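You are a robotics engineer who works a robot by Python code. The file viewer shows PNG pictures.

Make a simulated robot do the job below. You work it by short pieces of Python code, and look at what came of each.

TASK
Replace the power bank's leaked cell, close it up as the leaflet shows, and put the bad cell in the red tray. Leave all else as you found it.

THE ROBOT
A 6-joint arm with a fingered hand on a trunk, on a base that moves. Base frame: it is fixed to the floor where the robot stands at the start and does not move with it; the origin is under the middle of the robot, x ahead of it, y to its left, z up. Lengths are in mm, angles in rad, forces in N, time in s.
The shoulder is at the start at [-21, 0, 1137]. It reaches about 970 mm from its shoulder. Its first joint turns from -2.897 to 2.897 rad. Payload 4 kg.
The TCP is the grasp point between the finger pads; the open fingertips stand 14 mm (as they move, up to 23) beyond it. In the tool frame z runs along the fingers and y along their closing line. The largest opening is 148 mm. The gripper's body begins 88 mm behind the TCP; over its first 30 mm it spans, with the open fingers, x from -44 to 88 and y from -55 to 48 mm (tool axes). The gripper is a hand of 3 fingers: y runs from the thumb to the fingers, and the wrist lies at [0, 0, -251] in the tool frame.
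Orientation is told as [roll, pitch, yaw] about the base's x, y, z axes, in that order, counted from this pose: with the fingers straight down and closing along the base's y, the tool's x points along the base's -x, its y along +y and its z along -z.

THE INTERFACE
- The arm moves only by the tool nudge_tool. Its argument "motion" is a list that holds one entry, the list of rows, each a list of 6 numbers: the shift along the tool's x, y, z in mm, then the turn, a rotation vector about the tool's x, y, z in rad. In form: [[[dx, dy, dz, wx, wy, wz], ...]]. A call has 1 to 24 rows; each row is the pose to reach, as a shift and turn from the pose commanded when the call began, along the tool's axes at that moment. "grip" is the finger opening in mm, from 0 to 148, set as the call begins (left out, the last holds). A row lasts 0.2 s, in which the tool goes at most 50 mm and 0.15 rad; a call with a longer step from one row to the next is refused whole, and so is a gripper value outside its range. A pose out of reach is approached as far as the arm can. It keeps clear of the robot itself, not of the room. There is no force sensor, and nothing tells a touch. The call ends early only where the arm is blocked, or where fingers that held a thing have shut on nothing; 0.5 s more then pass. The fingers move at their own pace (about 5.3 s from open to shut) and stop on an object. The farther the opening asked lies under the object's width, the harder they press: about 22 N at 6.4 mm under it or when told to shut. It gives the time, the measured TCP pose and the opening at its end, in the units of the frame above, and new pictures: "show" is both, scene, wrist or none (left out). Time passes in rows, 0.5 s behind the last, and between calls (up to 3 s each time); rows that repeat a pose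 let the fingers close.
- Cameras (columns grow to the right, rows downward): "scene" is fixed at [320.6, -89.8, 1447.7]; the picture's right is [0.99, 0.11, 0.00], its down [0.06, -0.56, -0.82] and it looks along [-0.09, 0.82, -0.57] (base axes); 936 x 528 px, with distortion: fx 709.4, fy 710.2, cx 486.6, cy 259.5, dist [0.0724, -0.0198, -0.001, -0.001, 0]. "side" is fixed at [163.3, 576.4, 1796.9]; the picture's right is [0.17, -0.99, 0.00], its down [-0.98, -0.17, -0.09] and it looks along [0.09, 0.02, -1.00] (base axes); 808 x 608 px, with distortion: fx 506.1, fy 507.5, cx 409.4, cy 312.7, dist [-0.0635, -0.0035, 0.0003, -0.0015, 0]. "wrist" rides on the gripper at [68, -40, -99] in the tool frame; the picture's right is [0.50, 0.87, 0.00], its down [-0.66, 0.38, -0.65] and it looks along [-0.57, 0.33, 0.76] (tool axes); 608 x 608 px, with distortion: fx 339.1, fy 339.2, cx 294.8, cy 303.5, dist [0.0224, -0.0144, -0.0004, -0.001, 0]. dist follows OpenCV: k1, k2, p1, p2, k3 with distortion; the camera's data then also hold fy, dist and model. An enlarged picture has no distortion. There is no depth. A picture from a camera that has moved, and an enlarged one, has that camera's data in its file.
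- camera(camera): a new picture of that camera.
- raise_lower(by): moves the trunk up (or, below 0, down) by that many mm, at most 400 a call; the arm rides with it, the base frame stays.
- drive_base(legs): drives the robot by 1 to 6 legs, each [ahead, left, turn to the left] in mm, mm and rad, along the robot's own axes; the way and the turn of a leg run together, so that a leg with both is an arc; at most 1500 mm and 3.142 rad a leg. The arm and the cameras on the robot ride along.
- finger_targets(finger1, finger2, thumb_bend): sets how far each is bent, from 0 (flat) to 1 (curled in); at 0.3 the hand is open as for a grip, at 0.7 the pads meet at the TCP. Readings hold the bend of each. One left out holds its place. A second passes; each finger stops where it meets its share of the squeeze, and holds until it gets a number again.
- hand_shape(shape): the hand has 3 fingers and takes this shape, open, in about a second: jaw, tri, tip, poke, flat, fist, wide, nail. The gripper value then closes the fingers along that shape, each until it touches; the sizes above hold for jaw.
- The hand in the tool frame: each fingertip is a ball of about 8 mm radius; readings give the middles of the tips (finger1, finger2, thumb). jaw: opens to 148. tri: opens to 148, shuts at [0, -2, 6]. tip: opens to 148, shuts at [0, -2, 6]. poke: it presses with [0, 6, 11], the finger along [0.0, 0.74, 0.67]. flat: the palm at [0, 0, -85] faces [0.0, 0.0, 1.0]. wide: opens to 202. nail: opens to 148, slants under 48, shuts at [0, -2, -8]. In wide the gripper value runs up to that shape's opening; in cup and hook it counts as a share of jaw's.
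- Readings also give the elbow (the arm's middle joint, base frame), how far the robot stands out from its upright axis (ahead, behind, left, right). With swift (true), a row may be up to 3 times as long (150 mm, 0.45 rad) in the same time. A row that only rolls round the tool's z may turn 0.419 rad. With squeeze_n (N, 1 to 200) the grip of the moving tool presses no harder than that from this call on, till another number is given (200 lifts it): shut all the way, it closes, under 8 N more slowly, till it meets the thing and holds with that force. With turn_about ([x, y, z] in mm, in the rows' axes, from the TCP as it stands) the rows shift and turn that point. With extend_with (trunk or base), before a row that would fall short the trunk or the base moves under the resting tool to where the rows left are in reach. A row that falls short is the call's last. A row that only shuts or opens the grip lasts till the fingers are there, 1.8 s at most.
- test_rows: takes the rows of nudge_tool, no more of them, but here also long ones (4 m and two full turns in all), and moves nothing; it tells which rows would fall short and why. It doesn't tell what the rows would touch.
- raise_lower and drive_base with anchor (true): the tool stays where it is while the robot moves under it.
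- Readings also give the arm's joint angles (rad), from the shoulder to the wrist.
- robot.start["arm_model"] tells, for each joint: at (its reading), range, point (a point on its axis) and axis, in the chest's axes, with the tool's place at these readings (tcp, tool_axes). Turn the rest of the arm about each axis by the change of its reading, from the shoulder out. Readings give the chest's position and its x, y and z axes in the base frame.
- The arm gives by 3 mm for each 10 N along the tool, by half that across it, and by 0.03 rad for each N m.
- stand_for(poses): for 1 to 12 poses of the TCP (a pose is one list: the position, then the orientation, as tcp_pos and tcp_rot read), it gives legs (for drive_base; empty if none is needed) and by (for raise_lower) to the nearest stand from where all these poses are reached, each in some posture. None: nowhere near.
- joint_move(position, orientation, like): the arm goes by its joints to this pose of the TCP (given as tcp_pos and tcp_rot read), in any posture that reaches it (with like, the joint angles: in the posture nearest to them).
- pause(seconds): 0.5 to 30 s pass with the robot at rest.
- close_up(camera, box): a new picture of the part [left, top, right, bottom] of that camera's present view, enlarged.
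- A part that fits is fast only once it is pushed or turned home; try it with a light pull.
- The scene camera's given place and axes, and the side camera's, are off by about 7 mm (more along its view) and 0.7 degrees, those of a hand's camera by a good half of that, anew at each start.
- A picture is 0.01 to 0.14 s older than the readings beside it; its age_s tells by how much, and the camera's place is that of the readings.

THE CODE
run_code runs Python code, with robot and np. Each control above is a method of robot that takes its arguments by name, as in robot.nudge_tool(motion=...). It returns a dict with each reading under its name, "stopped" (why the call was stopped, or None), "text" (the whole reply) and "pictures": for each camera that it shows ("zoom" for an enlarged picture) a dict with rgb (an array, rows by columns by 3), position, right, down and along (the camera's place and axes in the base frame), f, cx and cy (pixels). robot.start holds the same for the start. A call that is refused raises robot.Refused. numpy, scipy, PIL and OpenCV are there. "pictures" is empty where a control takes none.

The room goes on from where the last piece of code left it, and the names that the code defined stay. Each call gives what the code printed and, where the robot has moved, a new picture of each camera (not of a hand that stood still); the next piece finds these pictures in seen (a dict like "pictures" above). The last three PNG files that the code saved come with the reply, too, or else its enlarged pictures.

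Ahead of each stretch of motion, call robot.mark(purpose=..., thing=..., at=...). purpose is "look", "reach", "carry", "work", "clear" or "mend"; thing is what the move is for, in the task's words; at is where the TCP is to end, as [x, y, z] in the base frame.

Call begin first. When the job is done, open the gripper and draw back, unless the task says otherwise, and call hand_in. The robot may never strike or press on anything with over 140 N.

Request:
begin()

```text
The code runs in /workdir/runs/start0.
clock: 0.0
tcp_pos: [-160.7, 552.8, 923.6]
tcp_rot: [0.0, -0.001, -0.001]
grip_width: 148.0
shape: jaw
bend: [0.3, 0.3, 0.3]
fingertips: [[70.4, 40.7, 6.6], [-70.3, 40.4, 6.0], [0.3, -81.8, 6.2]]
joint angles: [-1.824, 0.803, 0.0, 1.534, -0.157, 0.841, 0.36]
elbow: [-66.3, 286.7, 1376.6]
trunk travel left (down, up): [-285.0, 32.0]
robot x, y, heading: [1.4, -1.1, 0.003]
stands out: [260.0, 270.0, 610.0, 260.0]
chest position: [-51.5, 0.1, 1140.0]
chest axes: [[0.9927, 0.0, -0.1202], [0.0, 1.0, 0.0], [0.1202, 0.0, 0.9927]]
at 0 s; pictures: scene, wrist, side
```

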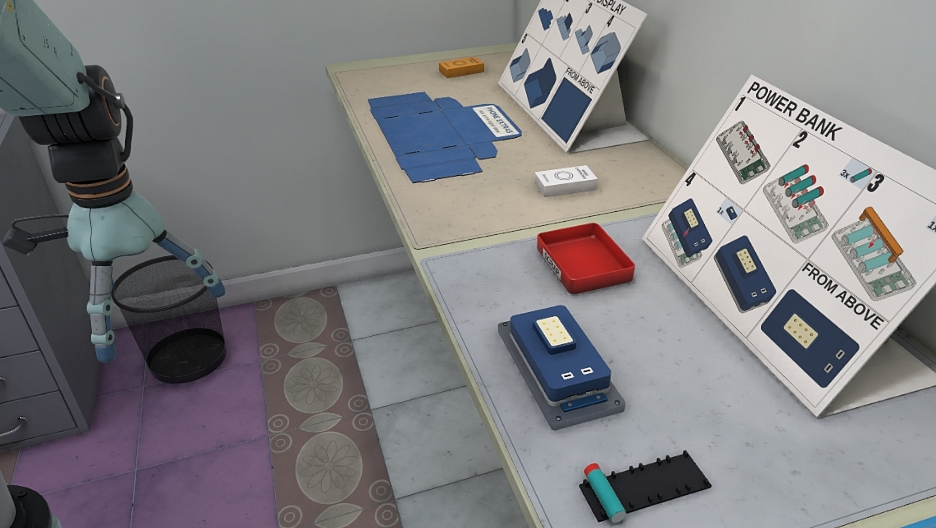

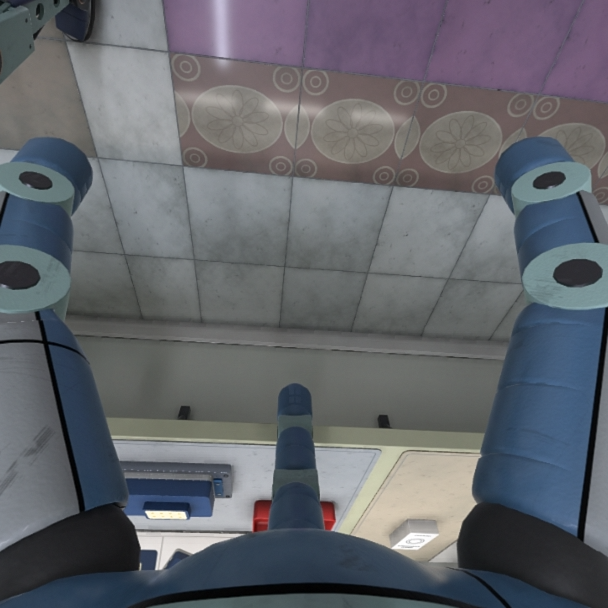

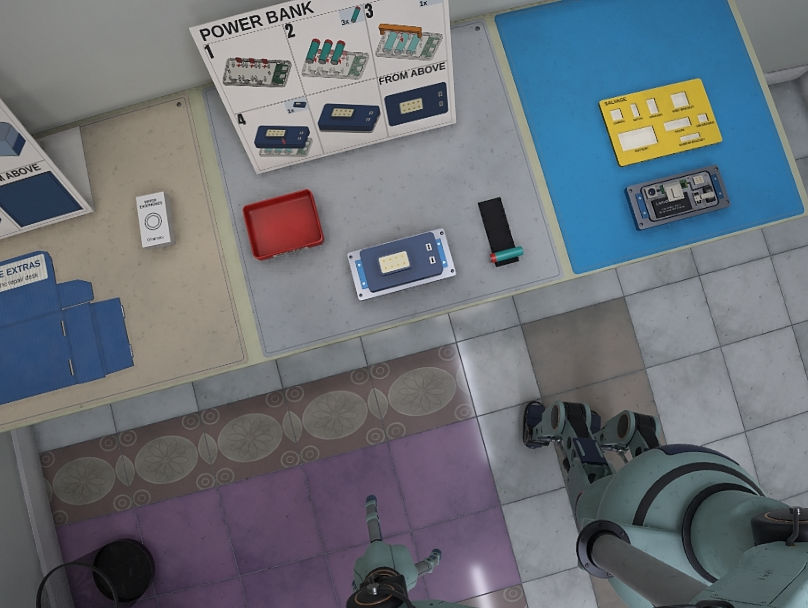

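```python
print(robot.start.keys())
print(robot.start['text'])
print(robot.start['arm_model'])
from PIL import Image
def zoom(cam, box, name):
    r = robot.close_up(camera=cam, box=box)
    p = r['pictures']['zoom']
    Image.fromarray(p['rgb']).save(name)
    print(name, p['rgb'].shape, {k:v for k,v in p.items() if k!='rgb'})
    return p
z1=zoom('scene',[630,60,936,430],'z1.png')
z2=zoom('side',[180,0,470,190],'z2.png')
z3=zoom('scene',[480,290,660,440],'z3.png')
```

```text
dict_keys(['stopped', 'text', 'clock', 'tcp_pos', 'tcp_rot', 'grip_width', 'shape', 'bend', 'fingertips', 'joint angles', 'elbow', 'trunk travel left (down, up)', 'robot x, y, heading', 'stands out', 'chest position', 'chest axes', 'pictures', 'arm_model'])
clock: 0.0
tcp_pos: [-160.7, 552.8, 923.6]
tcp_rot: [0.0, -0.001, -0.001]
grip_width: 148.0
shape: jaw
bend: [0.3, 0.3, 0.3]
fingertips: [[70.4, 40.7, 6.6], [-70.3, 40.4, 6.0], [0.3, -81.8, 6.2]]
joint angles: [-1.824, 0.803, 0.0, 1.534, -0.157, 0.841, 0.36]
elbow: [-66.3, 286.7, 1376.6]
trunk travel left (down, up): [-285.0, 32.0]
robot x, y, heading: [1.4, -1.1, 0.003]
stands out: [260.0, 270.0, 610.0, 260.0]
chest position: [-51.5, 0.1, 1140.0]
chest axes: [[0.9927, 0.0, -0.1202], [0.0, 1.0, 0.0], [0.1202, 0.0, 0.9927]]
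{'at': [-1.82387, 0.80355, 0.0, 1.53345, -0.15708, 0.84107, 0.35989], 'range': [[-2.86234, 2.86234], [-1.46608, 2.05949], [0.0, 0.0], [0.03491, 2.56563], [-2.86234, 2.86234], [-2.00713, 2.00713], [-3.00197, 3.00197]], 'point': [[30.0, 0.0, -167.5], [30.0, 0.0, 0.0], [9.7, 78.3, 78.0], [-44.1, 286.5, 232.5], [-70.7, 389.1, 183.2], [-113.1, 553.1, 20.3], [-104.7, 553.1, -49.2]], 'axis': [[0.0, 0.0, -1.0], [-0.9681, -0.2505, 0.0], [0.0, 0.0, 0.0], [-0.9681, -0.2505, 0.0], [-0.1805, 0.6975, -0.6934], [-0.9291, -0.3523, -0.1127], [0.1204, -0.0001, -0.9927]], 'slides': [False, False, False, False, False, False, False], 'tcp': [-82.9, 553.0, -228.6], 'tool_axes': [[-0.9927, -0.0003, -0.1204], [-0.0003, 1.0, -0.0001], [0.1204, -0.0001, -0.9927]]}
z1.png (526, 936, 3) {'position': array([ 320.6,  -89.8, 1447.7]), 'right': array([0.994 , 0.1097, 0.    ]), 'down': array([ 0.0622, -0.5635, -0.8237]), 'along': array([-0.0903,  0.8188, -0.567 ]), 'f': 1016.4, 'cx': 250.9, 'cy': 282.9, 'age_s': 0.104}
z2.png (609, 808, 3) {'position': array([ 163.3,  576.4, 1796.9]), 'right': array([ 0.1688, -0.9857,  0.    ]), 'down': array([-0.9817, -0.1681, -0.0896]), 'along': array([ 0.0883,  0.0151, -0.996 ]), 'f': 1357.2, 'cx': 639.8, 'cy': 905.5, 'age_s': 0.088}
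z3.png (526, 936, 3) {'position': array([ 320.6,  -89.8, 1447.7]), 'right': array([0.994 , 0.1097, 0.    ]), 'down': array([ 0.0622, -0.5635, -0.8237]), 'along': array([-0.0903,  0.8188, -0.567 ]), 'f': 2498.8, 'cx': 175.2, 'cy': -107.1, 'age_s': 0.104}
at 0 s; pictures: z1.png, z2.png, z3.png
```

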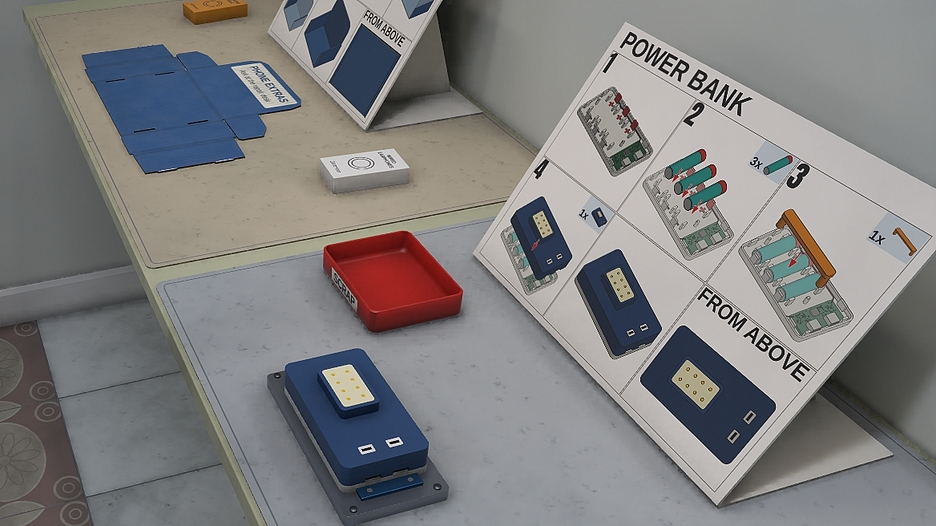

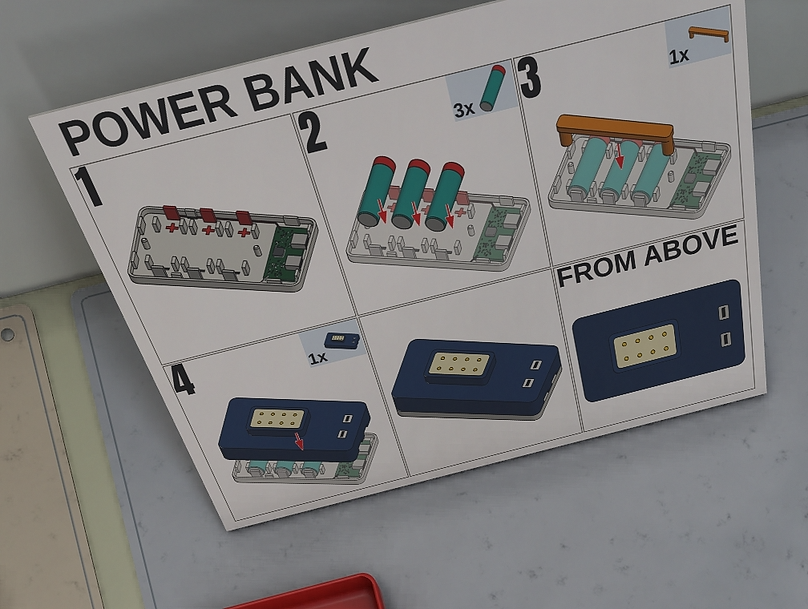

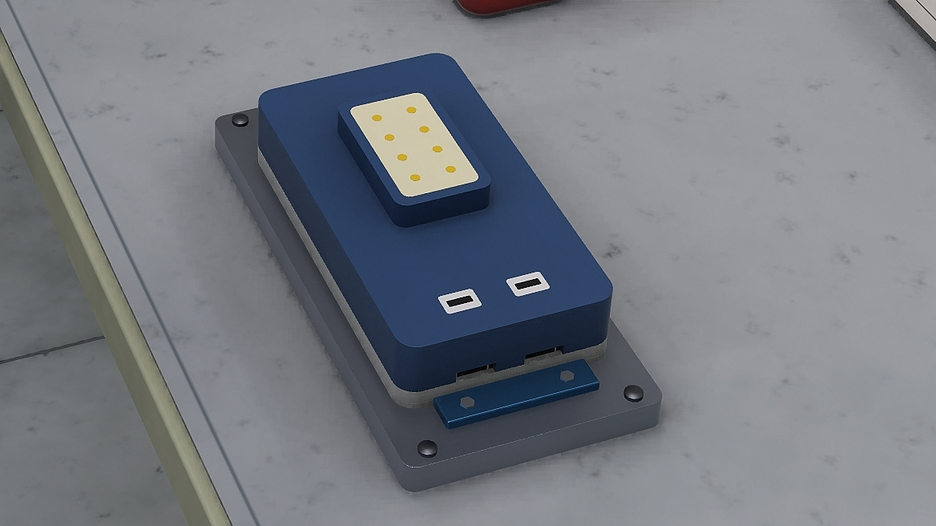

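```python
z1=zoom('side',[215,35,305,102],'z1.png')
z2=zoom('side',[290,22,380,90],'z2.png')
z3=zoom('side',[365,0,460,72],'z3.png')
```

```text
z1.png (609, 808, 3) {'position': array([ 163.3,  576.4, 1796.9]), 'right': array([ 0.1688, -0.9857,  0.    ]), 'down': array([-0.9817, -0.1681, -0.0896]), 'along': array([ 0.0883,  0.0151, -0.996 ]), 'f': 4255.6, 'cx': 1689.2, 'cy': 2401.0, 'age_s': 0.088}
z2.png (609, 808, 3) {'position': array([ 163.3,  576.4, 1796.9]), 'right': array([ 0.1688, -0.9857,  0.    ]), 'down': array([-0.9817, -0.1681, -0.0896]), 'along': array([ 0.0883,  0.0151, -0.996 ]), 'f': 4245.0, 'cx': 1041.2, 'cy': 2496.7, 'age_s': 0.088}
z3.png (609, 808, 3) {'position': array([ 163.3,  576.4, 1796.9]), 'right': array([ 0.1688, -0.9857,  0.    ]), 'down': array([-0.9817, -0.1681, -0.0896]), 'along': array([ 0.0883,  0.0151, -0.996 ]), 'f': 4010.3, 'cx': 375.9, 'cy': 2540.6, 'age_s': 0.088}
at 0 s; pictures: z1.png, z2.png, z3.png
```

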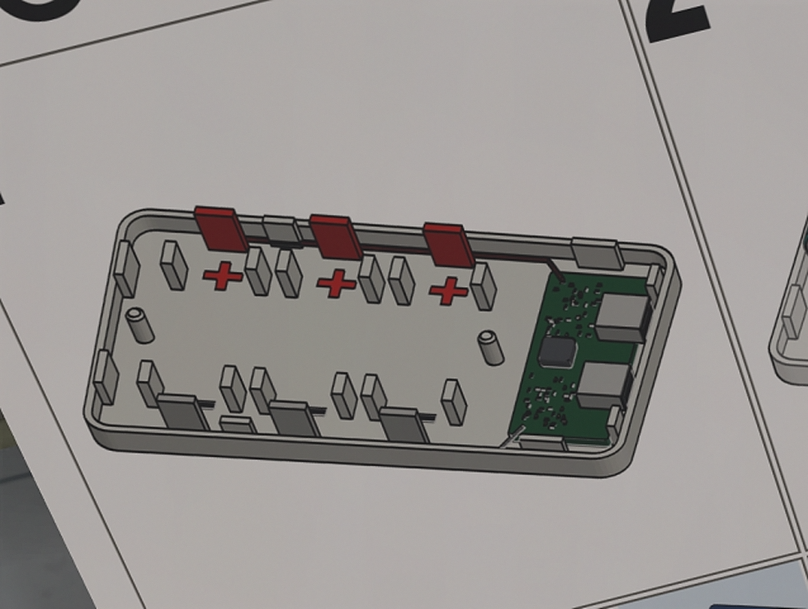

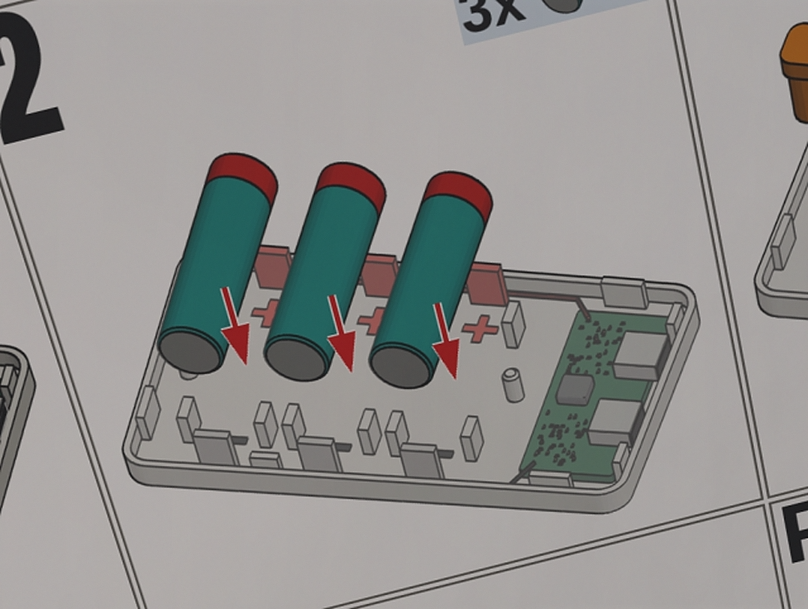

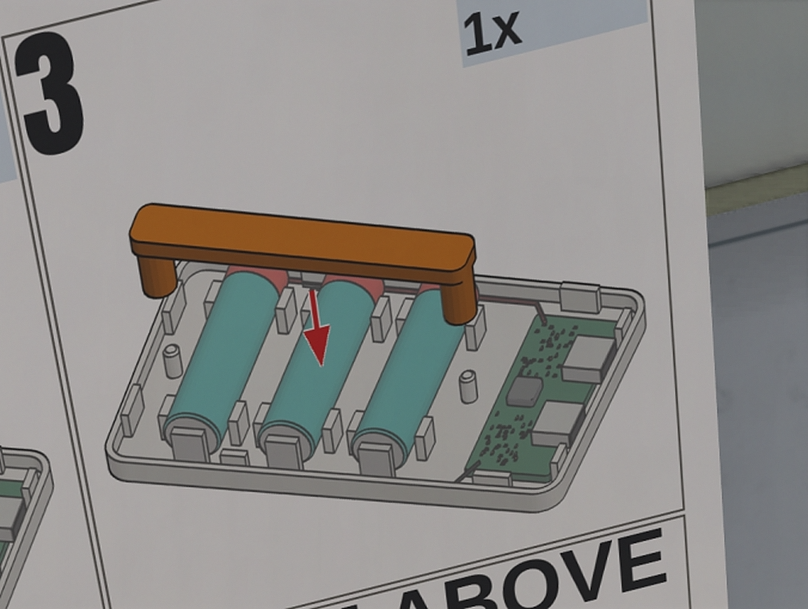

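```python
z1=zoom('scene',[690,105,800,195],'z1.png')
z2=zoom('scene',[740,155,860,250],'z2.png')
z3=zoom('scene',[810,195,936,310],'z3.png')
```

```text
z1.png (526, 936, 3) {'position': array([ 320.6,  -89.8, 1447.7]), 'right': array([0.994 , 0.1097, 0.    ]), 'down': array([ 0.0622, -0.5635, -0.8237]), 'along': array([-0.0903,  0.8188, -0.567 ]), 'f': 4167.7, 'cx': -1033.9, 'cy': 898.3, 'age_s': 0.104}
z2.png (526, 936, 3) {'position': array([ 320.6,  -89.8, 1447.7]), 'right': array([0.994 , 0.1097, 0.    ]), 'down': array([ 0.0622, -0.5635, -0.8237]), 'along': array([-0.0903,  0.8188, -0.567 ]), 'f': 3964.5, 'cx': -1260.2, 'cy': 576.8, 'age_s': 0.104}
z3.png (526, 936, 3) {'position': array([ 320.6,  -89.8, 1447.7]), 'right': array([0.994 , 0.1097, 0.    ]), 'down': array([ 0.0622, -0.5635, -0.8237]), 'along': array([-0.0903,  0.8188, -0.567 ]), 'f': 3289.0, 'cx': -1280.8, 'cy': 294.1, 'age_s': 0.104}
at 0 s; pictures: z1.png, z2.png, z3.png
```

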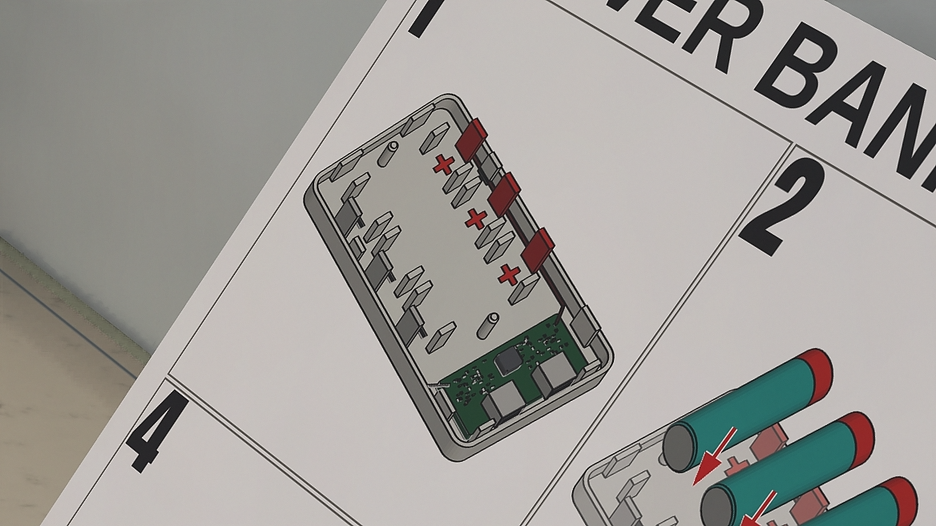

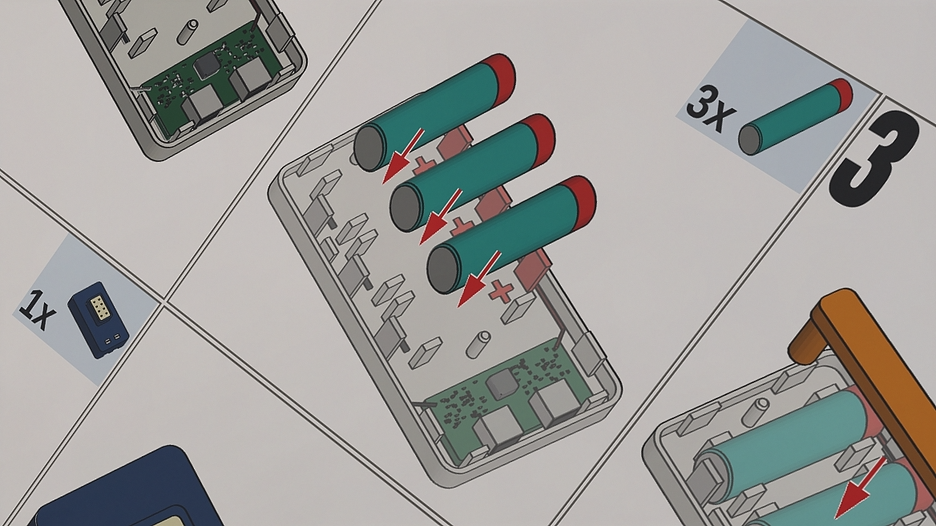

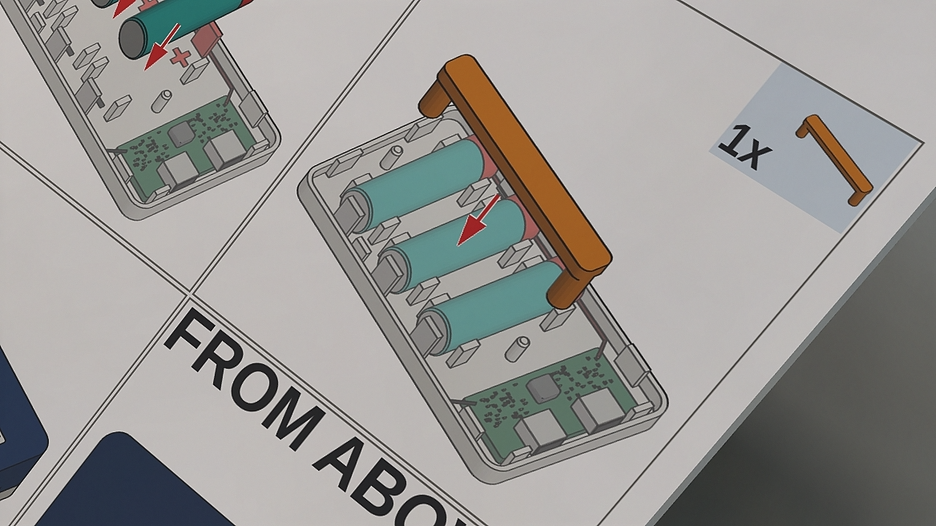

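```python
zb_side=zoom('side',[335,215,470,316],'z1.png')
zc_side=zoom('side',[440,185,570,282],'z2.png')
zc_scene=zoom('scene',[565,440,721,528],'z3.png')
```

```text
z1.png (609, 808, 3) {'position': array([ 163.3,  576.4, 1796.9]), 'right': array([ 0.1688, -0.9857,  0.    ]), 'down': array([-0.9817, -0.1681, -0.0896]), 'along': array([ 0.0883,  0.0151, -0.996 ]), 'f': 3018.1, 'cx': 444.9, 'cy': 586.3, 'age_s': 0.088}
z2.png (609, 808, 3) {'position': array([ 163.3,  576.4, 1796.9]), 'right': array([ 0.1688, -0.9857,  0.    ]), 'down': array([-0.9817, -0.1681, -0.0896]), 'along': array([ 0.0883,  0.0151, -0.996 ]), 'f': 3098.7, 'cx': -187.8, 'cy': 793.0, 'age_s': 0.088}
z3.png (526, 936, 3) {'position': array([ 320.6,  -89.8, 1447.7]), 'right': array([0.994 , 0.1097, 0.    ]), 'down': array([ 0.0622, -0.5635, -0.8237]), 'along': array([-0.0903,  0.8188, -0.567 ]), 'f': 4277.2, 'cx': -466.3, 'cy': -1076.7, 'age_s': 0.104}
at 0 s; pictures: z1.png, z2.png, z3.png
```

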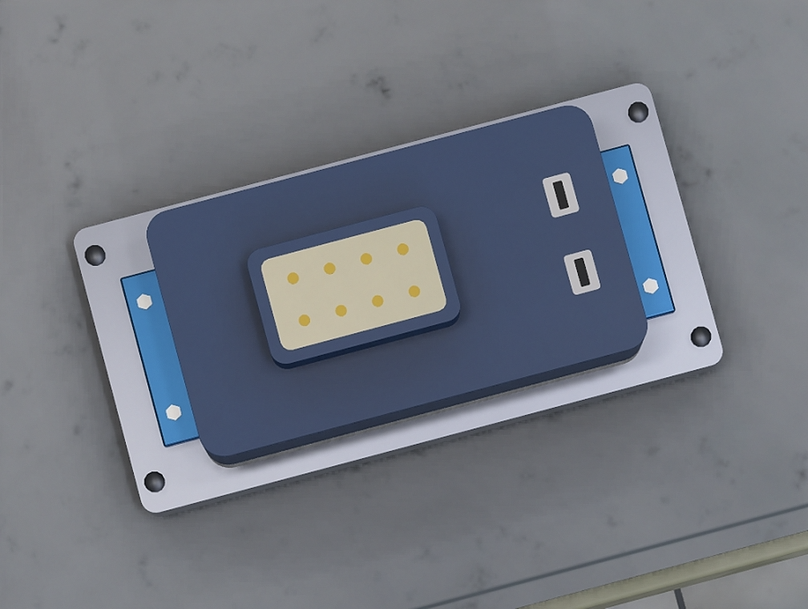

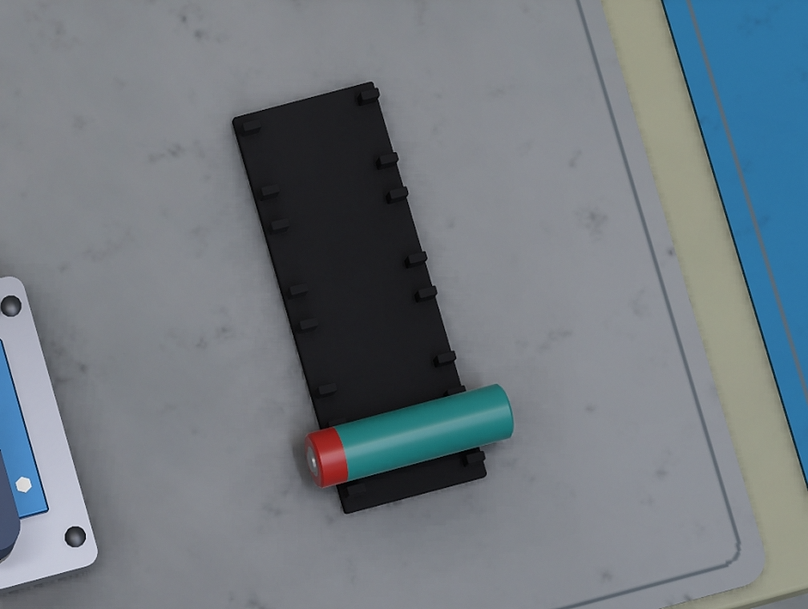

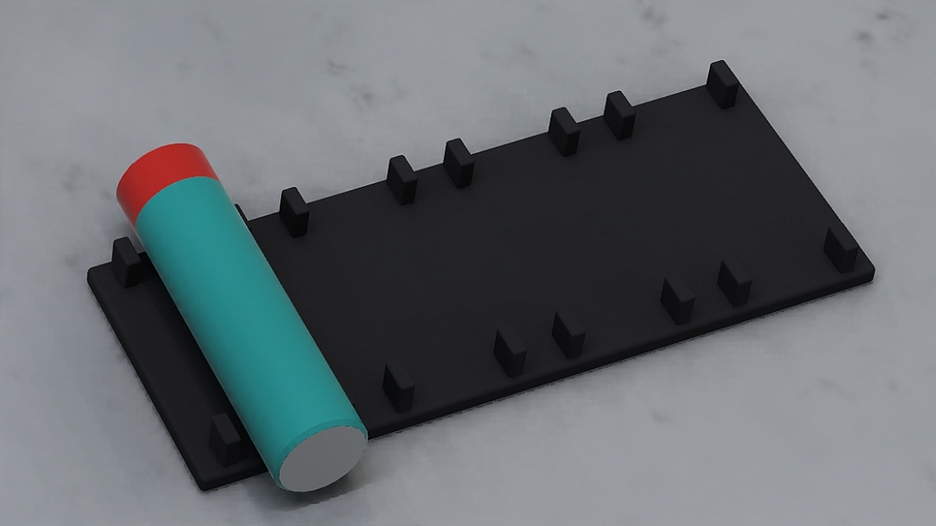

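```python
import cv2
from scipy.spatial.transform import Rotation as Rot
np.set_printoptions(precision=2, suppress=True)
def zoom(cam, box, name=None):
    r = robot.close_up(camera=cam, box=box)
    p = r['pictures']['zoom']
    if name: Image.fromarray(p['rgb']).save(name)
    return p
def ray(p,u,v):
    if 'dist' in p and p['dist'] is not None:
        K=np.array([[p['f'],0,p['cx']],[0,p.get('fy',p['f']),p['cy']],[0,0,1]])
        x,y=cv2.undistortPoints(np.array([[[u,v]]],float),K,np.array(p['dist'],float))[0,0]
    else:
        x=(u-p['cx'])/p['f']; y=(v-p['cy'])/p['f']
    d=p['along']+x*p['right']+y*p['down']
    return np.array(p['position'],float), d/np.linalg.norm(d)
def tri(*rays):
    A=np.zeros((3,3));b=np.zeros(3)
    for o,d in rays:
        M=np.eye(3)-np.outer(d,d);A+=M;b+=M@o
    X=np.linalg.solve(A,b)
    return X,[float(np.linalg.norm(np.cross(X-o,d))) for o,d in rays]
def onz(p,u,v,z):
    o,d=ray(p,u,v); return o+d*(z-o[2])/d[2]
def proj(p,X):
    X=np.array(X,float)-p['position']
    x=X@p['right']/(X@p['along']); y=X@p['down']/(X@p['along'])
    if 'dist' in p and p['dist'] is not None:
        k1,k2,p1,p2,k3=p['dist']; r2=x*x+y*y; s=1+k1*r2+k2*r2*r2+k3*r2**3
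        x,y=x*s+2*p1*x*y+p2*(r2+2*x*x), y*s+p1*(r2+2*y*y)+2*p2*x*y
    return np.array([p['cx']+p['f']*x,p['cy']+p.get('fy',p['f'])*y]).T
zb_scene=zoom('scene',[480,290,660,440])
print({k:v for k,v in robot.start['pictures']['wrist'].items() if k!='rgb'})
pairs={'screwFL':((154.5,481),(240,120)),'screwNL':((701,336),(427,448.5)),'screwNR':((638,111.5),(634,393.5)),
'usb1':((582,272),(460,301)),'usb2':((561,195),(528,284)),
'hex1':((650.5,286),(467,402.5)),'hex2':((620,176.5),(567,376)),
'led_a':((304.5,320.5),(376.5,118)),'led_b':((293,278),(411.5,110)),'led_c':((414,291.5),(415,177.5)),'led_d':((402.5,249),(450.5,169.5))}
for k,(a,b) in pairs.items():
    print(k,*tri(ray(zb_side,*a),ray(zb_scene,*b)))
pairs2={'c1':((233,119),(728,78)),'c2':((374,82),(874,266)),'c3':((486,475),(201,482)),'c4':((344,512),(88,270))}
for k,(a,b) in pairs2.items():
    print(k,*tri(ray(zc_side,*a),ray(zc_scene,*b)))
zt_side=zoom('side',[220,170,355,272],'z1.png')
zt_scene=zoom('scene',[510,210,666,298],'z2.png')
```

```text
{'position': array([-229.8,  512.3, 1023. ]), 'right': array([-0.5 ,  0.87, -0.  ]), 'down': array([0.65, 0.38, 0.65]), 'along': array([ 0.57,  0.33, -0.76]), 'f': 339.1, 'cx': 294.8, 'cy': 303.5, 'fy': 339.2, 'dist': array([ 0.02, -0.01, -0.  , -0.  ,  0.  ]), 'model': 'radial', 'age_s': 0.09}
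screwFL [265.58 692.03 797.65] [4.7669530112983685, 4.766953011298401]
screwNL [345.03 520.72 799.03] [4.022939658530662, 4.022939658530702]
screwNR [416.95 554.16 799.78] [3.716421178180444, 3.716421178180387]
usb1 [353.76 563.91 828.67] [3.99207646801354, 3.9920764680135075]
usb2 [377.63 574.9  829.02] [3.9466562109837393, 3.946656210983803]
hex1 [358.2  540.3  802.84] [3.9323650389818225, 3.9323650389818443]
hex2 [393.14 556.51 803.41] [3.7482431585252205, 3.7482431585251574]
led_a [320.57 649.09 839.2 ] [4.485448479687673, 4.485448479687859]
led_b [333.58 655.14 839.36] [4.427170753932546, 4.427170753932542]
led_c [335.97 616.11 839.38] [4.269900923488985, 4.2699009234889065]
led_d [348.94 622.12 839.35] [4.315098068690788, 4.315098068690786]
c1 [494.05 491.56 790.99] [3.597608511014671, 3.59760851101468]
c2 [514.53 447.63 792.78] [2.873812037015512, 2.873812037015788]
c3 [390.42 390.17 788.94] [3.4195025137874215, 3.4195025137873976]
c4 [370.38 434.27 788.41] [3.478822712561541, 3.4788227125615294]
at 0 s; pictures: z1.png, z2.png
```

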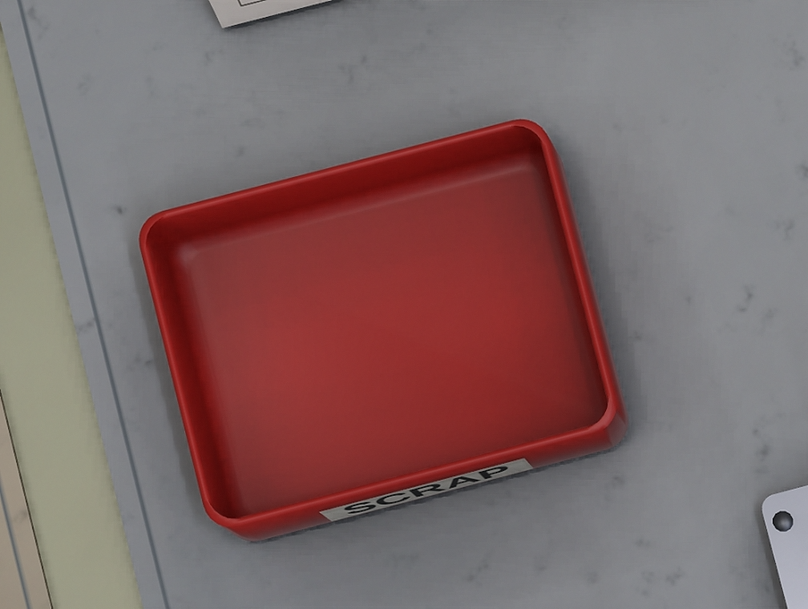

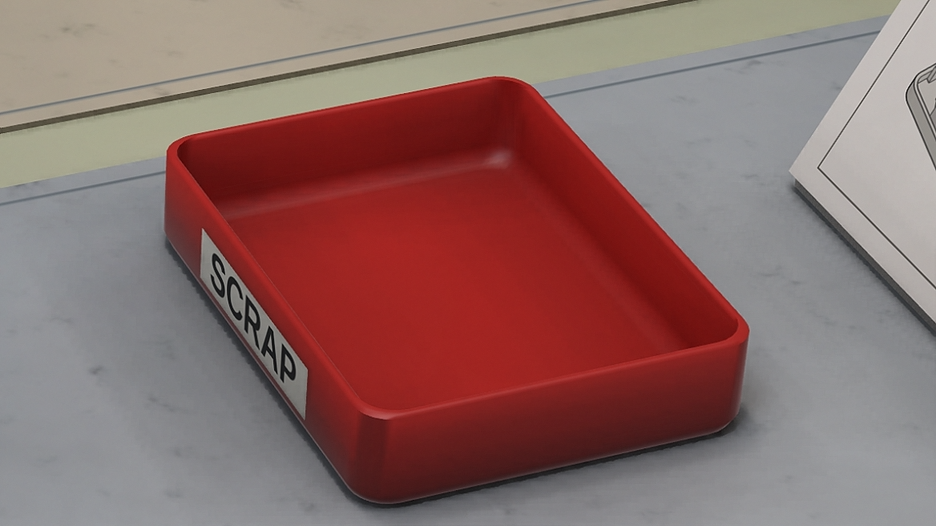

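```python
zh_scene0=zoom('scene',[0,190,320,370],'z1.png')
zh_side0=zoom('side',[330,485,470,590],'z2.png')
zh_w0=zoom('wrist',[230,360,360,490],'z3.png')
np.set_printoptions(precision=4, suppress=True)
print({k:v for k,v in zh_w0.items() if k!='rgb'})
```

```text
{'position': array([-229.8,  512.3, 1023. ]), 'right': array([-0.5008,  0.8655, -0.0009]), 'down': array([0.6542, 0.3792, 0.6543]), 'along': array([ 0.5666,  0.3271, -0.7563]), 'f': 1587.0, 'cx': 302.7, 'cy': -262.3, 'age_s': 0.09}
at 0 s; pictures: z1.png, z2.png, z3.png
```

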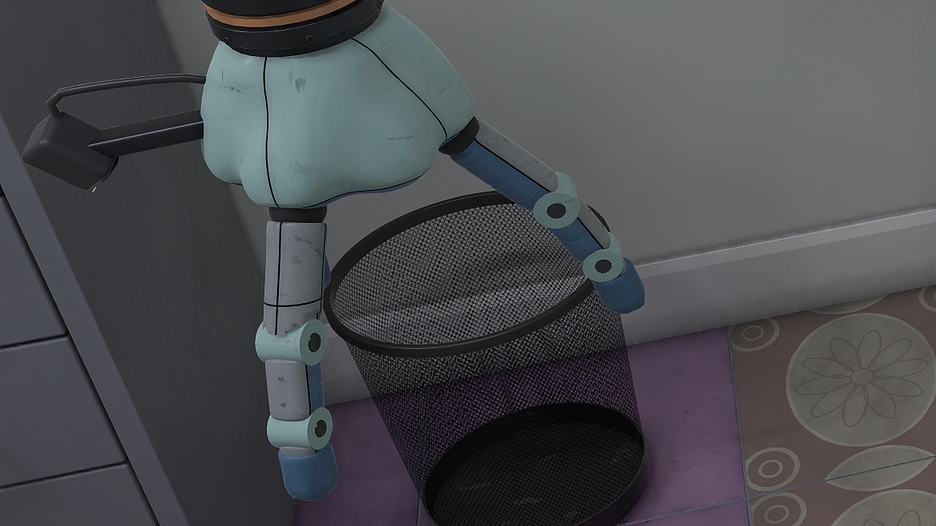

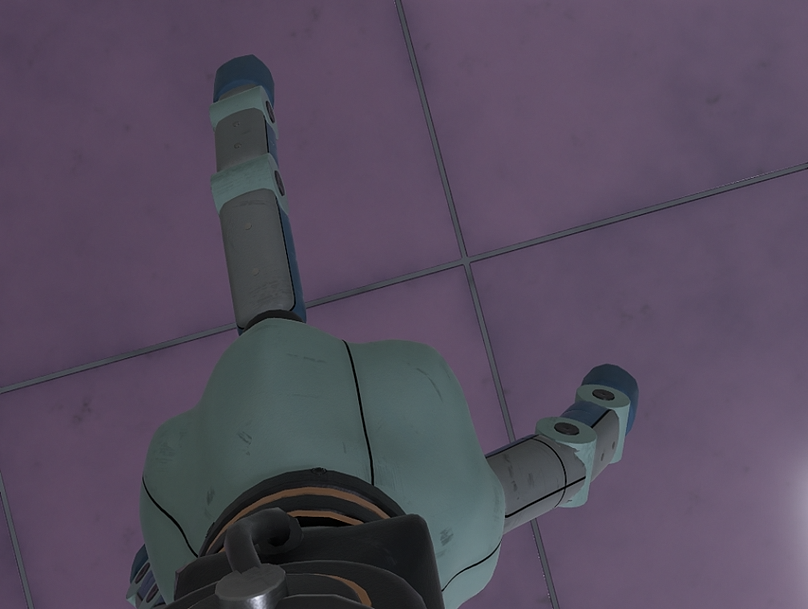

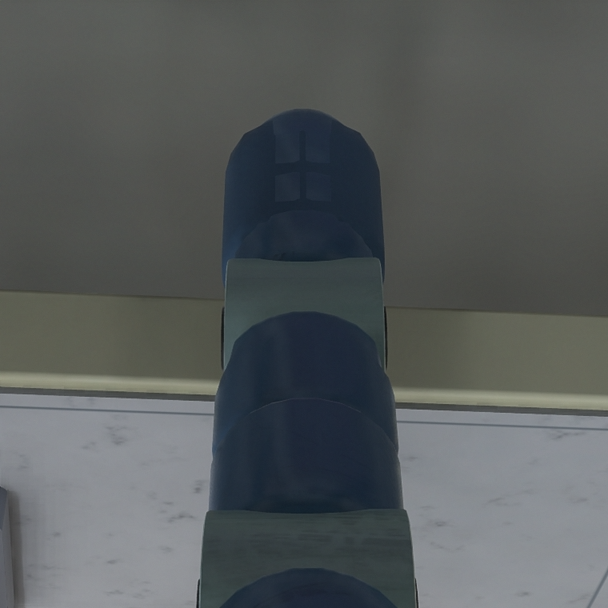

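```python
np.set_printoptions(precision=2, suppress=True)
S0=robot.start['pictures']
for k,(u,v) in {'edge1':(265,360),'edge2':(572,279),'leafL':(256,174),'leafR':(456,123),'leafTopL':(190,27)}.items():
    print(k,onz(S0['side'],u,v,787))
print('leaf top L',tri(ray(S0['side'],190,27),ray(S0['scene'],752,75)))
print('cab',onz(S0['scene'],85,432,0),'bin',onz(S0['scene'],186,357,0))
for k,(a,b) in {'t1':((146,220),(508,79)),'t2':((540,124),(747,328)),'t3':((610,420),(372,415)),'t4':((215,520),(172,143))}.items():
    print(k,*tri(ray(zt_side,*a),ray(zt_scene,*b)))
R0=np.diag([-1.,1,-1])
def Rof(rpy): return Rot.from_euler('xyz',rpy).as_matrix()@R0
def tips(r): return np.array(r['tcp_pos'])+np.array(r['fingertips'])@Rof(r['tcp_rot']).T
T=tips(robot.start);print(T)
print(proj(zh_scene0,T),proj(zh_side0,T),proj(zh_w0,T))
d=np.radians
poses=[[335,635,830,0,0,d(-65)],[335,635,900,0,0,d(-65)],[335,635,815,0,0,d(25)],[425,830,870,0,0,d(25)],[395,420,800,0,0,d(115)],[480,620,880,0,0,d(-65)]]
print(robot.stand_for(poses=poses))
# lid outline
for k,(u,v) in {'a':(250,184),'b':(500,120),'c':(300,436),'d':(560,366),'e':(160,290),'f':(190,400),'g':(604,160),'h':(636,280)}.items():
    X=onz(zb_side,u,v,829); a=d(24.9); print(k,X, X[:2]@[np.cos(a),np.sin(a)], X[:2]@[-np.sin(a),np.cos(a)])
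for k,(u,v) in {'top':(340,226),'bot':(370,343),'l':(259,310),'r':(447,260)}.items():
    X=onz(zb_side,u,v,839); print(k,X, X[:2]@[np.cos(a),np.sin(a)], X[:2]@[-np.sin(a),np.cos(a)])
```

```text
edge1 [111.02 859.79 787.  ]
edge2 [376.24 277.46 787.  ]
leafL [483.3  953.94 787.  ]
leafR [661.68 562.41 787.  ]
leafTopL [ 789.47 1170.12  787.  ]
leaf top L (array([ 611.34, 1006.85, 1061.88]), [6.547555493433912, 6.54755549343409])
cab [-865.06 1095.45    0.  ] bin [-739.82 1395.98    0.  ]
t1 [396.55 951.8  817.36] [6.979824948011758, 6.979824948011883]
t2 [452.93 826.75 821.7 ] [4.329584182062521, 4.329584182062356]
t3 [358.08 785.95 815.85] [4.85458906130469, 4.854589061304608]
t4 [301.95 909.91 815.  ] [5.430772824565471, 5.430772824565516]
[[-231.05  593.57  916.93]
 [ -90.35  593.13  917.67]
 [-161.08  471.    917.4 ]]
[[320.99 243.59]
 [629.83 263.72]
 [322.28 438.63]] [[176.62 586.29]
 [260.26 109.25]
 [619.67 418.89]] [[1365.67 -851.71]
 [ 304.57  191.73]
 [-753.34 -862.09]]
{'stopped': None, 'text': 'legs: [[150.0, 375.0, 0.0]]\nby: 0.0', 'legs': [[150.0, 375.0, 0.0]], 'by': 0.0, 'pictures': {}}
a [368.14 675.9  829.  ] 618.4941073066497 458.07209240921645
b [402.83 599.14 829.  ] 617.6420821237768 373.84271101563286
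c [289.31 645.51 829.  ] 534.195664438136 463.6950874813908
d [326.07 566.4  829.  ] 534.2342677800775 376.4644699514764
e [328.74 698.61 829.  ] 592.326310312704 495.2597462136949
f [294.87 682.65 829.  ] 554.8827273687682 495.0397150043512
g [395.46 563.49 829.  ] 595.945598876537 344.6071845259643
h [358.09 546.73 829.  ] 554.9994349307984 345.1381972086817
top [357.38 643.9  839.  ] 595.2593427868179 433.574583016356
bot [321.45 627.85 839.  ] 555.9198808728814 434.14920306119535
l [326.   664.84 839.  ] 575.6164244943732 465.78538365995337
r [352.25 608.05 839.  ] 575.5157305586569 403.21821200987654
at 0 s; pictures: scene, wrist, side
```

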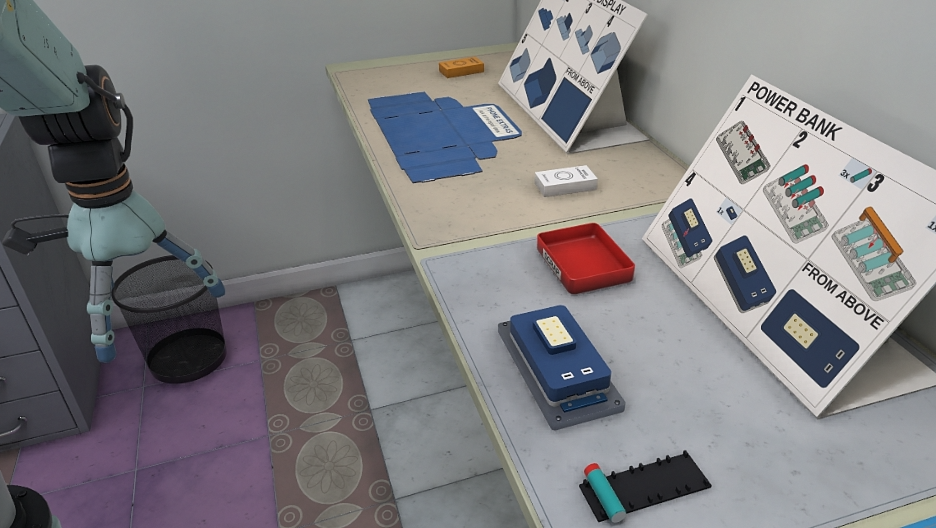

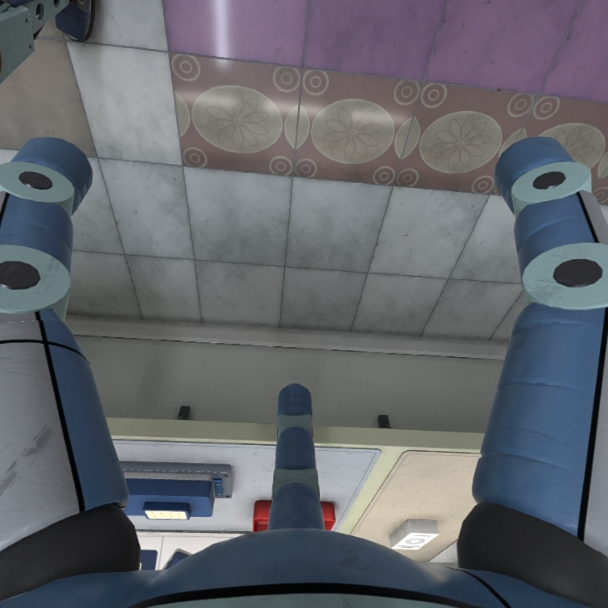

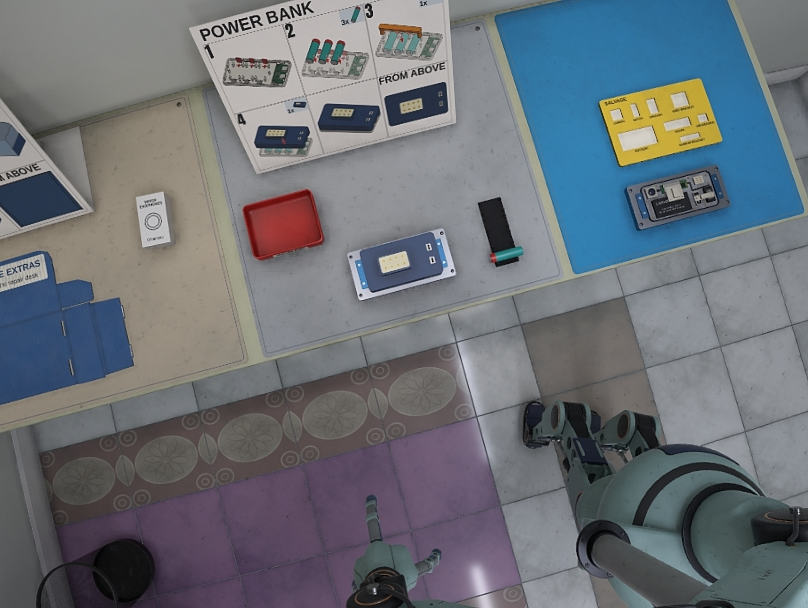

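```python
A=np.radians(24.9)
U=np.array([np.cos(A),np.sin(A),0]);V=np.array([-np.sin(A),np.cos(A),0]);Z=np.array([0,0,1.])
B=np.stack([U,V,Z],1)
def W(u,v,z): return B@np.array([u,v,z],float)
def uvz(X): return np.array(X,float)@B
robot.mark(purpose='reach',thing='power bank',at=[-243,978,924])
r=robot.drive_base(legs=[[-82,425,0]])
print(r['text']); last=r
print({k:v for k,v in r['pictures']['scene'].items() if k!='rgb'})
```

```text
clock: 4.4
tcp_pos: [-237.0, 983.4, 923.0]
tcp_rot: [0.001, 0.001, -0.006]
grip_width: 148.0
shape: jaw
bend: [0.3, 0.3, 0.3]
fingertips: [[70.4, 40.7, 6.6], [-70.3, 40.4, 6.0], [0.3, -81.8, 6.2]]
joint angles: [-1.824, 0.803, 0.0, 1.534, -0.157, 0.841, 0.36]
elbow: [-147.8, 719.4, 1377.6]
trunk travel left (down, up): [-285.0, 32.0]
robot x, y, heading: [-78.4, 426.9, -0.005]
stands out: [260.0, 270.0, 609.0, 260.0]
chest position: [-131.2, 429.2, 1141.5]
chest axes: [[0.9927, -0.0058, -0.1203], [0.0059, 1.0, 0.0005], [0.1203, -0.0012, 0.9927]]
{'position': array([ 320.6,  -89.8, 1447.7]), 'right': array([0.99, 0.11, 0.  ]), 'down': array([ 0.06, -0.56, -0.82]), 'along': array([-0.09,  0.82, -0.57]), 'f': 709.4, 'cx': 486.6, 'cy': 259.5, 'fy': 710.2, 'dist': array([ 0.07, -0.02, -0.  , -0.  ,  0.  ]), 'model': 'radial', 'age_s': 0.087}
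at 4 s; pictures: scene, wrist, side
```

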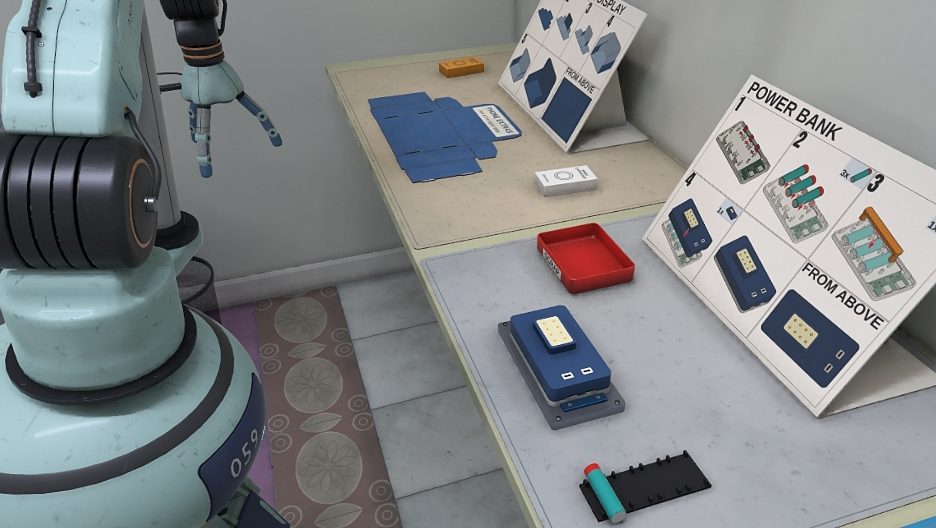

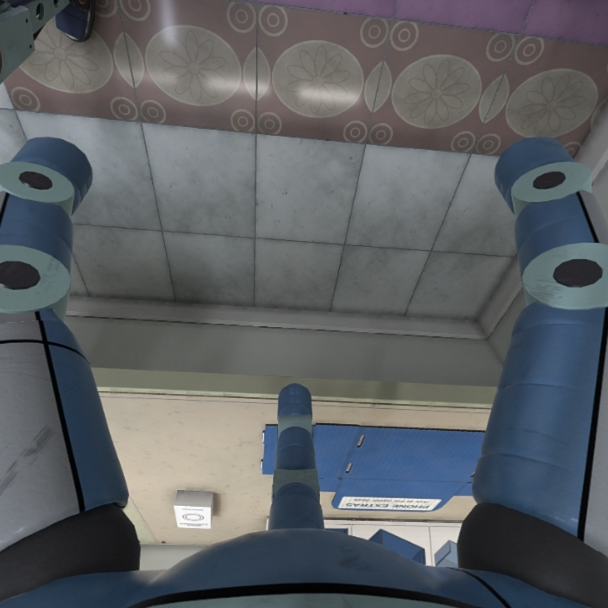

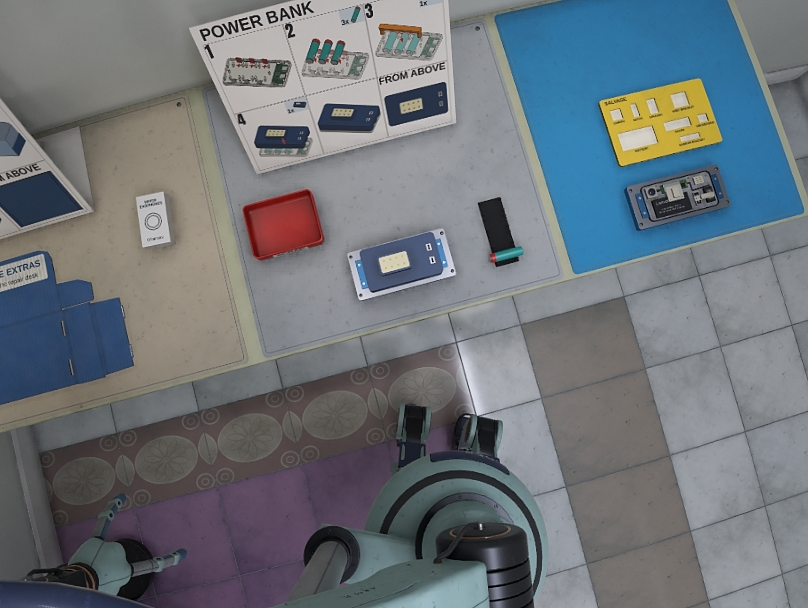

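```python
zh_scene1=zoom('scene',[160,95,316,183]); zh_side1=zoom('side',[70,480,205,582]); r_h1=last
BOX_SC=[440,295,690,436]; BOX_SD=[335,215,470,316]
ref_scene=zoom('scene',BOX_SC); ref_scene_n=zoom('scene',[500,345,656,433]); ref_scene_f=zoom('scene',[470,295,626,383]); ref_side=zoom('side',BOX_SD)
cmdP=np.array(last['tcp_pos'],float); cmdR=Rof(last['tcp_rot'])
def Ryaw(deg): return Rof([0,0,np.radians(deg)])
def rows_of(poses):
    return [[*map(float,cmdR.T@(P-cmdP)),*map(float,Rot.from_matrix(cmdR.T@R).as_rotvec())] for P,R in poses]
def status(r):
    print('t',r['clock'],'uvz',uvz(r['tcp_pos']),'cmd',uvz(cmdP),'rot',np.degrees(r['tcp_rot']),'grip',r['grip_width'],r['shape'],'bend',r['bend'],'stopped',r['stopped'])
    print('  tips',r['fingertips'],'q',r['joint angles'],'chest',r['chest position'])
def run(poses,**kw):
    global cmdP,cmdR,last
    r=robot.nudge_tool(motion=[rows_of(poses)],**kw)
    last=r
    if r['stopped']:
        print(r['text']); cmdP=np.array(r['tcp_pos'],float); cmdR=Rof(r['tcp_rot'])
    else:
        cmdP,cmdR=np.array(poses[-1][0],float),poses[-1][1]
    status(r); return r
def path(pts,R=None,n=None,speed=40,rot_span=(0,1),rad=25):
    """smooth path from the commanded pose through pts (corners rounded), eased at both ends"""
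    R=cmdR if R is None else R
    P=[cmdP]+[np.array(p,float) for p in pts]
    Q=[P[0]]
    for i in range(1,len(P)-1):
        a,b,c=P[i-1],P[i],P[i+1]; la,lc=np.linalg.norm(a-b),np.linalg.norm(c-b)
        p0=b+(a-b)/la*min(rad,la/2); p2=b+(c-b)/lc*min(rad,lc/2)
        Q+=[(1-t)**2*p0+2*t*(1-t)*b+t*t*p2 for t in np.linspace(0,1,12)]
    Q.append(P[-1]); Q=np.array(Q)
    s=np.r_[0,np.cumsum(np.linalg.norm(np.diff(Q,axis=0),axis=1))]; L=max(s[-1],1e-9)
    w=Rot.from_matrix(cmdR.T@R).as_rotvec()
    def mk(n):
        t=np.arange(1,n+1)/n; a=0.25
        e=np.where(t<a,t*t/(2*a*(1-a)),np.where(t>1-a,1-(1-t)**2/(2*a*(1-a)),(t-a/2)/(1-a)))
        k=np.clip((e-rot_span[0])/(rot_span[1]-rot_span[0]),0,1)
        return e,k
    if n is None:
        for n in range(1,25):
            e,k=mk(n)
            if np.diff(np.r_[0,e]).max()*L<=speed and np.diff(np.r_[0,k]).max()*np.linalg.norm(w)<=0.145: break
    e,k=mk(n)
    return [(np.array([np.interp(x*L,s,Q[:,j]) for j in range(3)]), cmdR@Rot.from_rotvec(w*kk).as_matrix()) for x,kk in zip(e,k)]
print(uvz(cmdP))
ps=path([W(520,760,935),W(576,395,905)],Ryaw(24.9),speed=48,rad=200)
print(len(ps)); print(robot.test_rows(motion=[rows_of(ps)])['text'])
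for nm,P,y in [('tray',W(700,620,830),24.9),('rack',W(535,213,805),114.9),('rack',W(535,213,805),-65.1),('bank',W(576,434,815),-155.1),('bank',W(576,434,815),114.9),('lid',W(555,615,805),24.9),('bar',W(690,434,810),24.9)]:
    print(nm,y,robot.test_rows(motion=[rows_of([ps[-1],(P,Ryaw(y))])])['text'])
```

```text
[199.08 991.77 923.  ]
21
would fall short: row 2, 3, 4, 5, 6, 7, 8, 9, 10, 11, 12, 13, 14, 15, 16, 17, 18, 19, 20, 21 (row 2: the arm would meet the robot's body; short by 15.0 mm and 0.017 rad; another posture of the arm reaches the last pose; with extend_with the robot looks for a place from which the rows are in reach)
fingertips at the last pose, as now bent (base frame): [[275.0, 609.0, 901.0], [404.0, 668.0, 901.0], [391.0, 527.0, 901.0]]
tray 24.9 would fall short: row 1, 2 (row 1: the arm would meet the robot's body; short by 703.0 mm and 0.454 rad; another posture of the arm reaches the last pose; with extend_with the robot looks for a place from which the rows are in reach)
fingertips at the last pose, as now bent (base frame): [[292.0, 865.0, 825.0], [421.0, 925.0, 825.0], [409.0, 783.0, 825.0]]
rack 114.9 would fall short: row 1, 2 (row 1: the arm would meet the robot's body; short by 703.0 mm and 0.454 rad; another posture of the arm reaches the last pose; with extend_with the robot looks for a place from which the rows are in reach)
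fingertips at the last pose, as now bent (base frame): [[389.0, 337.0, 801.0], [329.0, 466.0, 801.0], [470.0, 453.0, 801.0]]
rack -65.1 would fall short: row 1, 2 (row 1: the arm would meet the robot's body; short by 703.0 mm and 0.454 rad; another posture of the arm reaches the last pose; with extend_with the robot looks for a place from which the rows are in reach)
fingertips at the last pose, as now bent (base frame): [[403.0, 501.0, 801.0], [463.0, 372.0, 801.0], [322.0, 384.0, 801.0]]
bank -155.1 would fall short: row 1, 2 (row 1: the arm would meet the robot's body; short by 703.0 mm and 0.454 rad; another posture of the arm reaches the last pose; with extend_with the robot looks for a place from which the rows are in reach)
fingertips at the last pose, as now bent (base frame): [[422.0, 629.0, 811.0], [293.0, 569.0, 811.0], [305.0, 711.0, 810.0]]
bank 114.9 would fall short: row 1, 2 (row 1: the arm would meet the robot's body; short by 703.0 mm and 0.454 rad; another posture of the arm reaches the last pose; with extend_with the robot looks for a place from which the rows are in reach)
fingertips at the last pose, as now bent (base frame): [[333.0, 555.0, 811.0], [273.0, 684.0, 810.0], [414.0, 671.0, 811.0]]
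lid 24.9 would fall short: row 1, 2 (row 1: the arm would meet the robot's body; short by 703.0 mm and 0.454 rad; another posture of the arm reaches the last pose; with extend_with the robot looks for a place from which the rows are in reach)
fingertips at the last pose, as now bent (base frame): [[163.0, 799.0, 800.0], [292.0, 859.0, 800.0], [279.0, 718.0, 800.0]]
bar 24.9 would fall short: row 1, 2 (row 1: the arm would meet the robot's body; short by 703.0 mm and 0.454 rad; another posture of the arm reaches the last pose; with extend_with the robot looks for a place from which the rows are in reach)
fingertips at the last pose, as now bent (base frame): [[362.0, 692.0, 806.0], [491.0, 752.0, 806.0], [478.0, 610.0, 806.0]]
at 4 s; pictures: scene, wrist, side, 027_zoom.png, 028_zoom.png, 029_zoom.png
```

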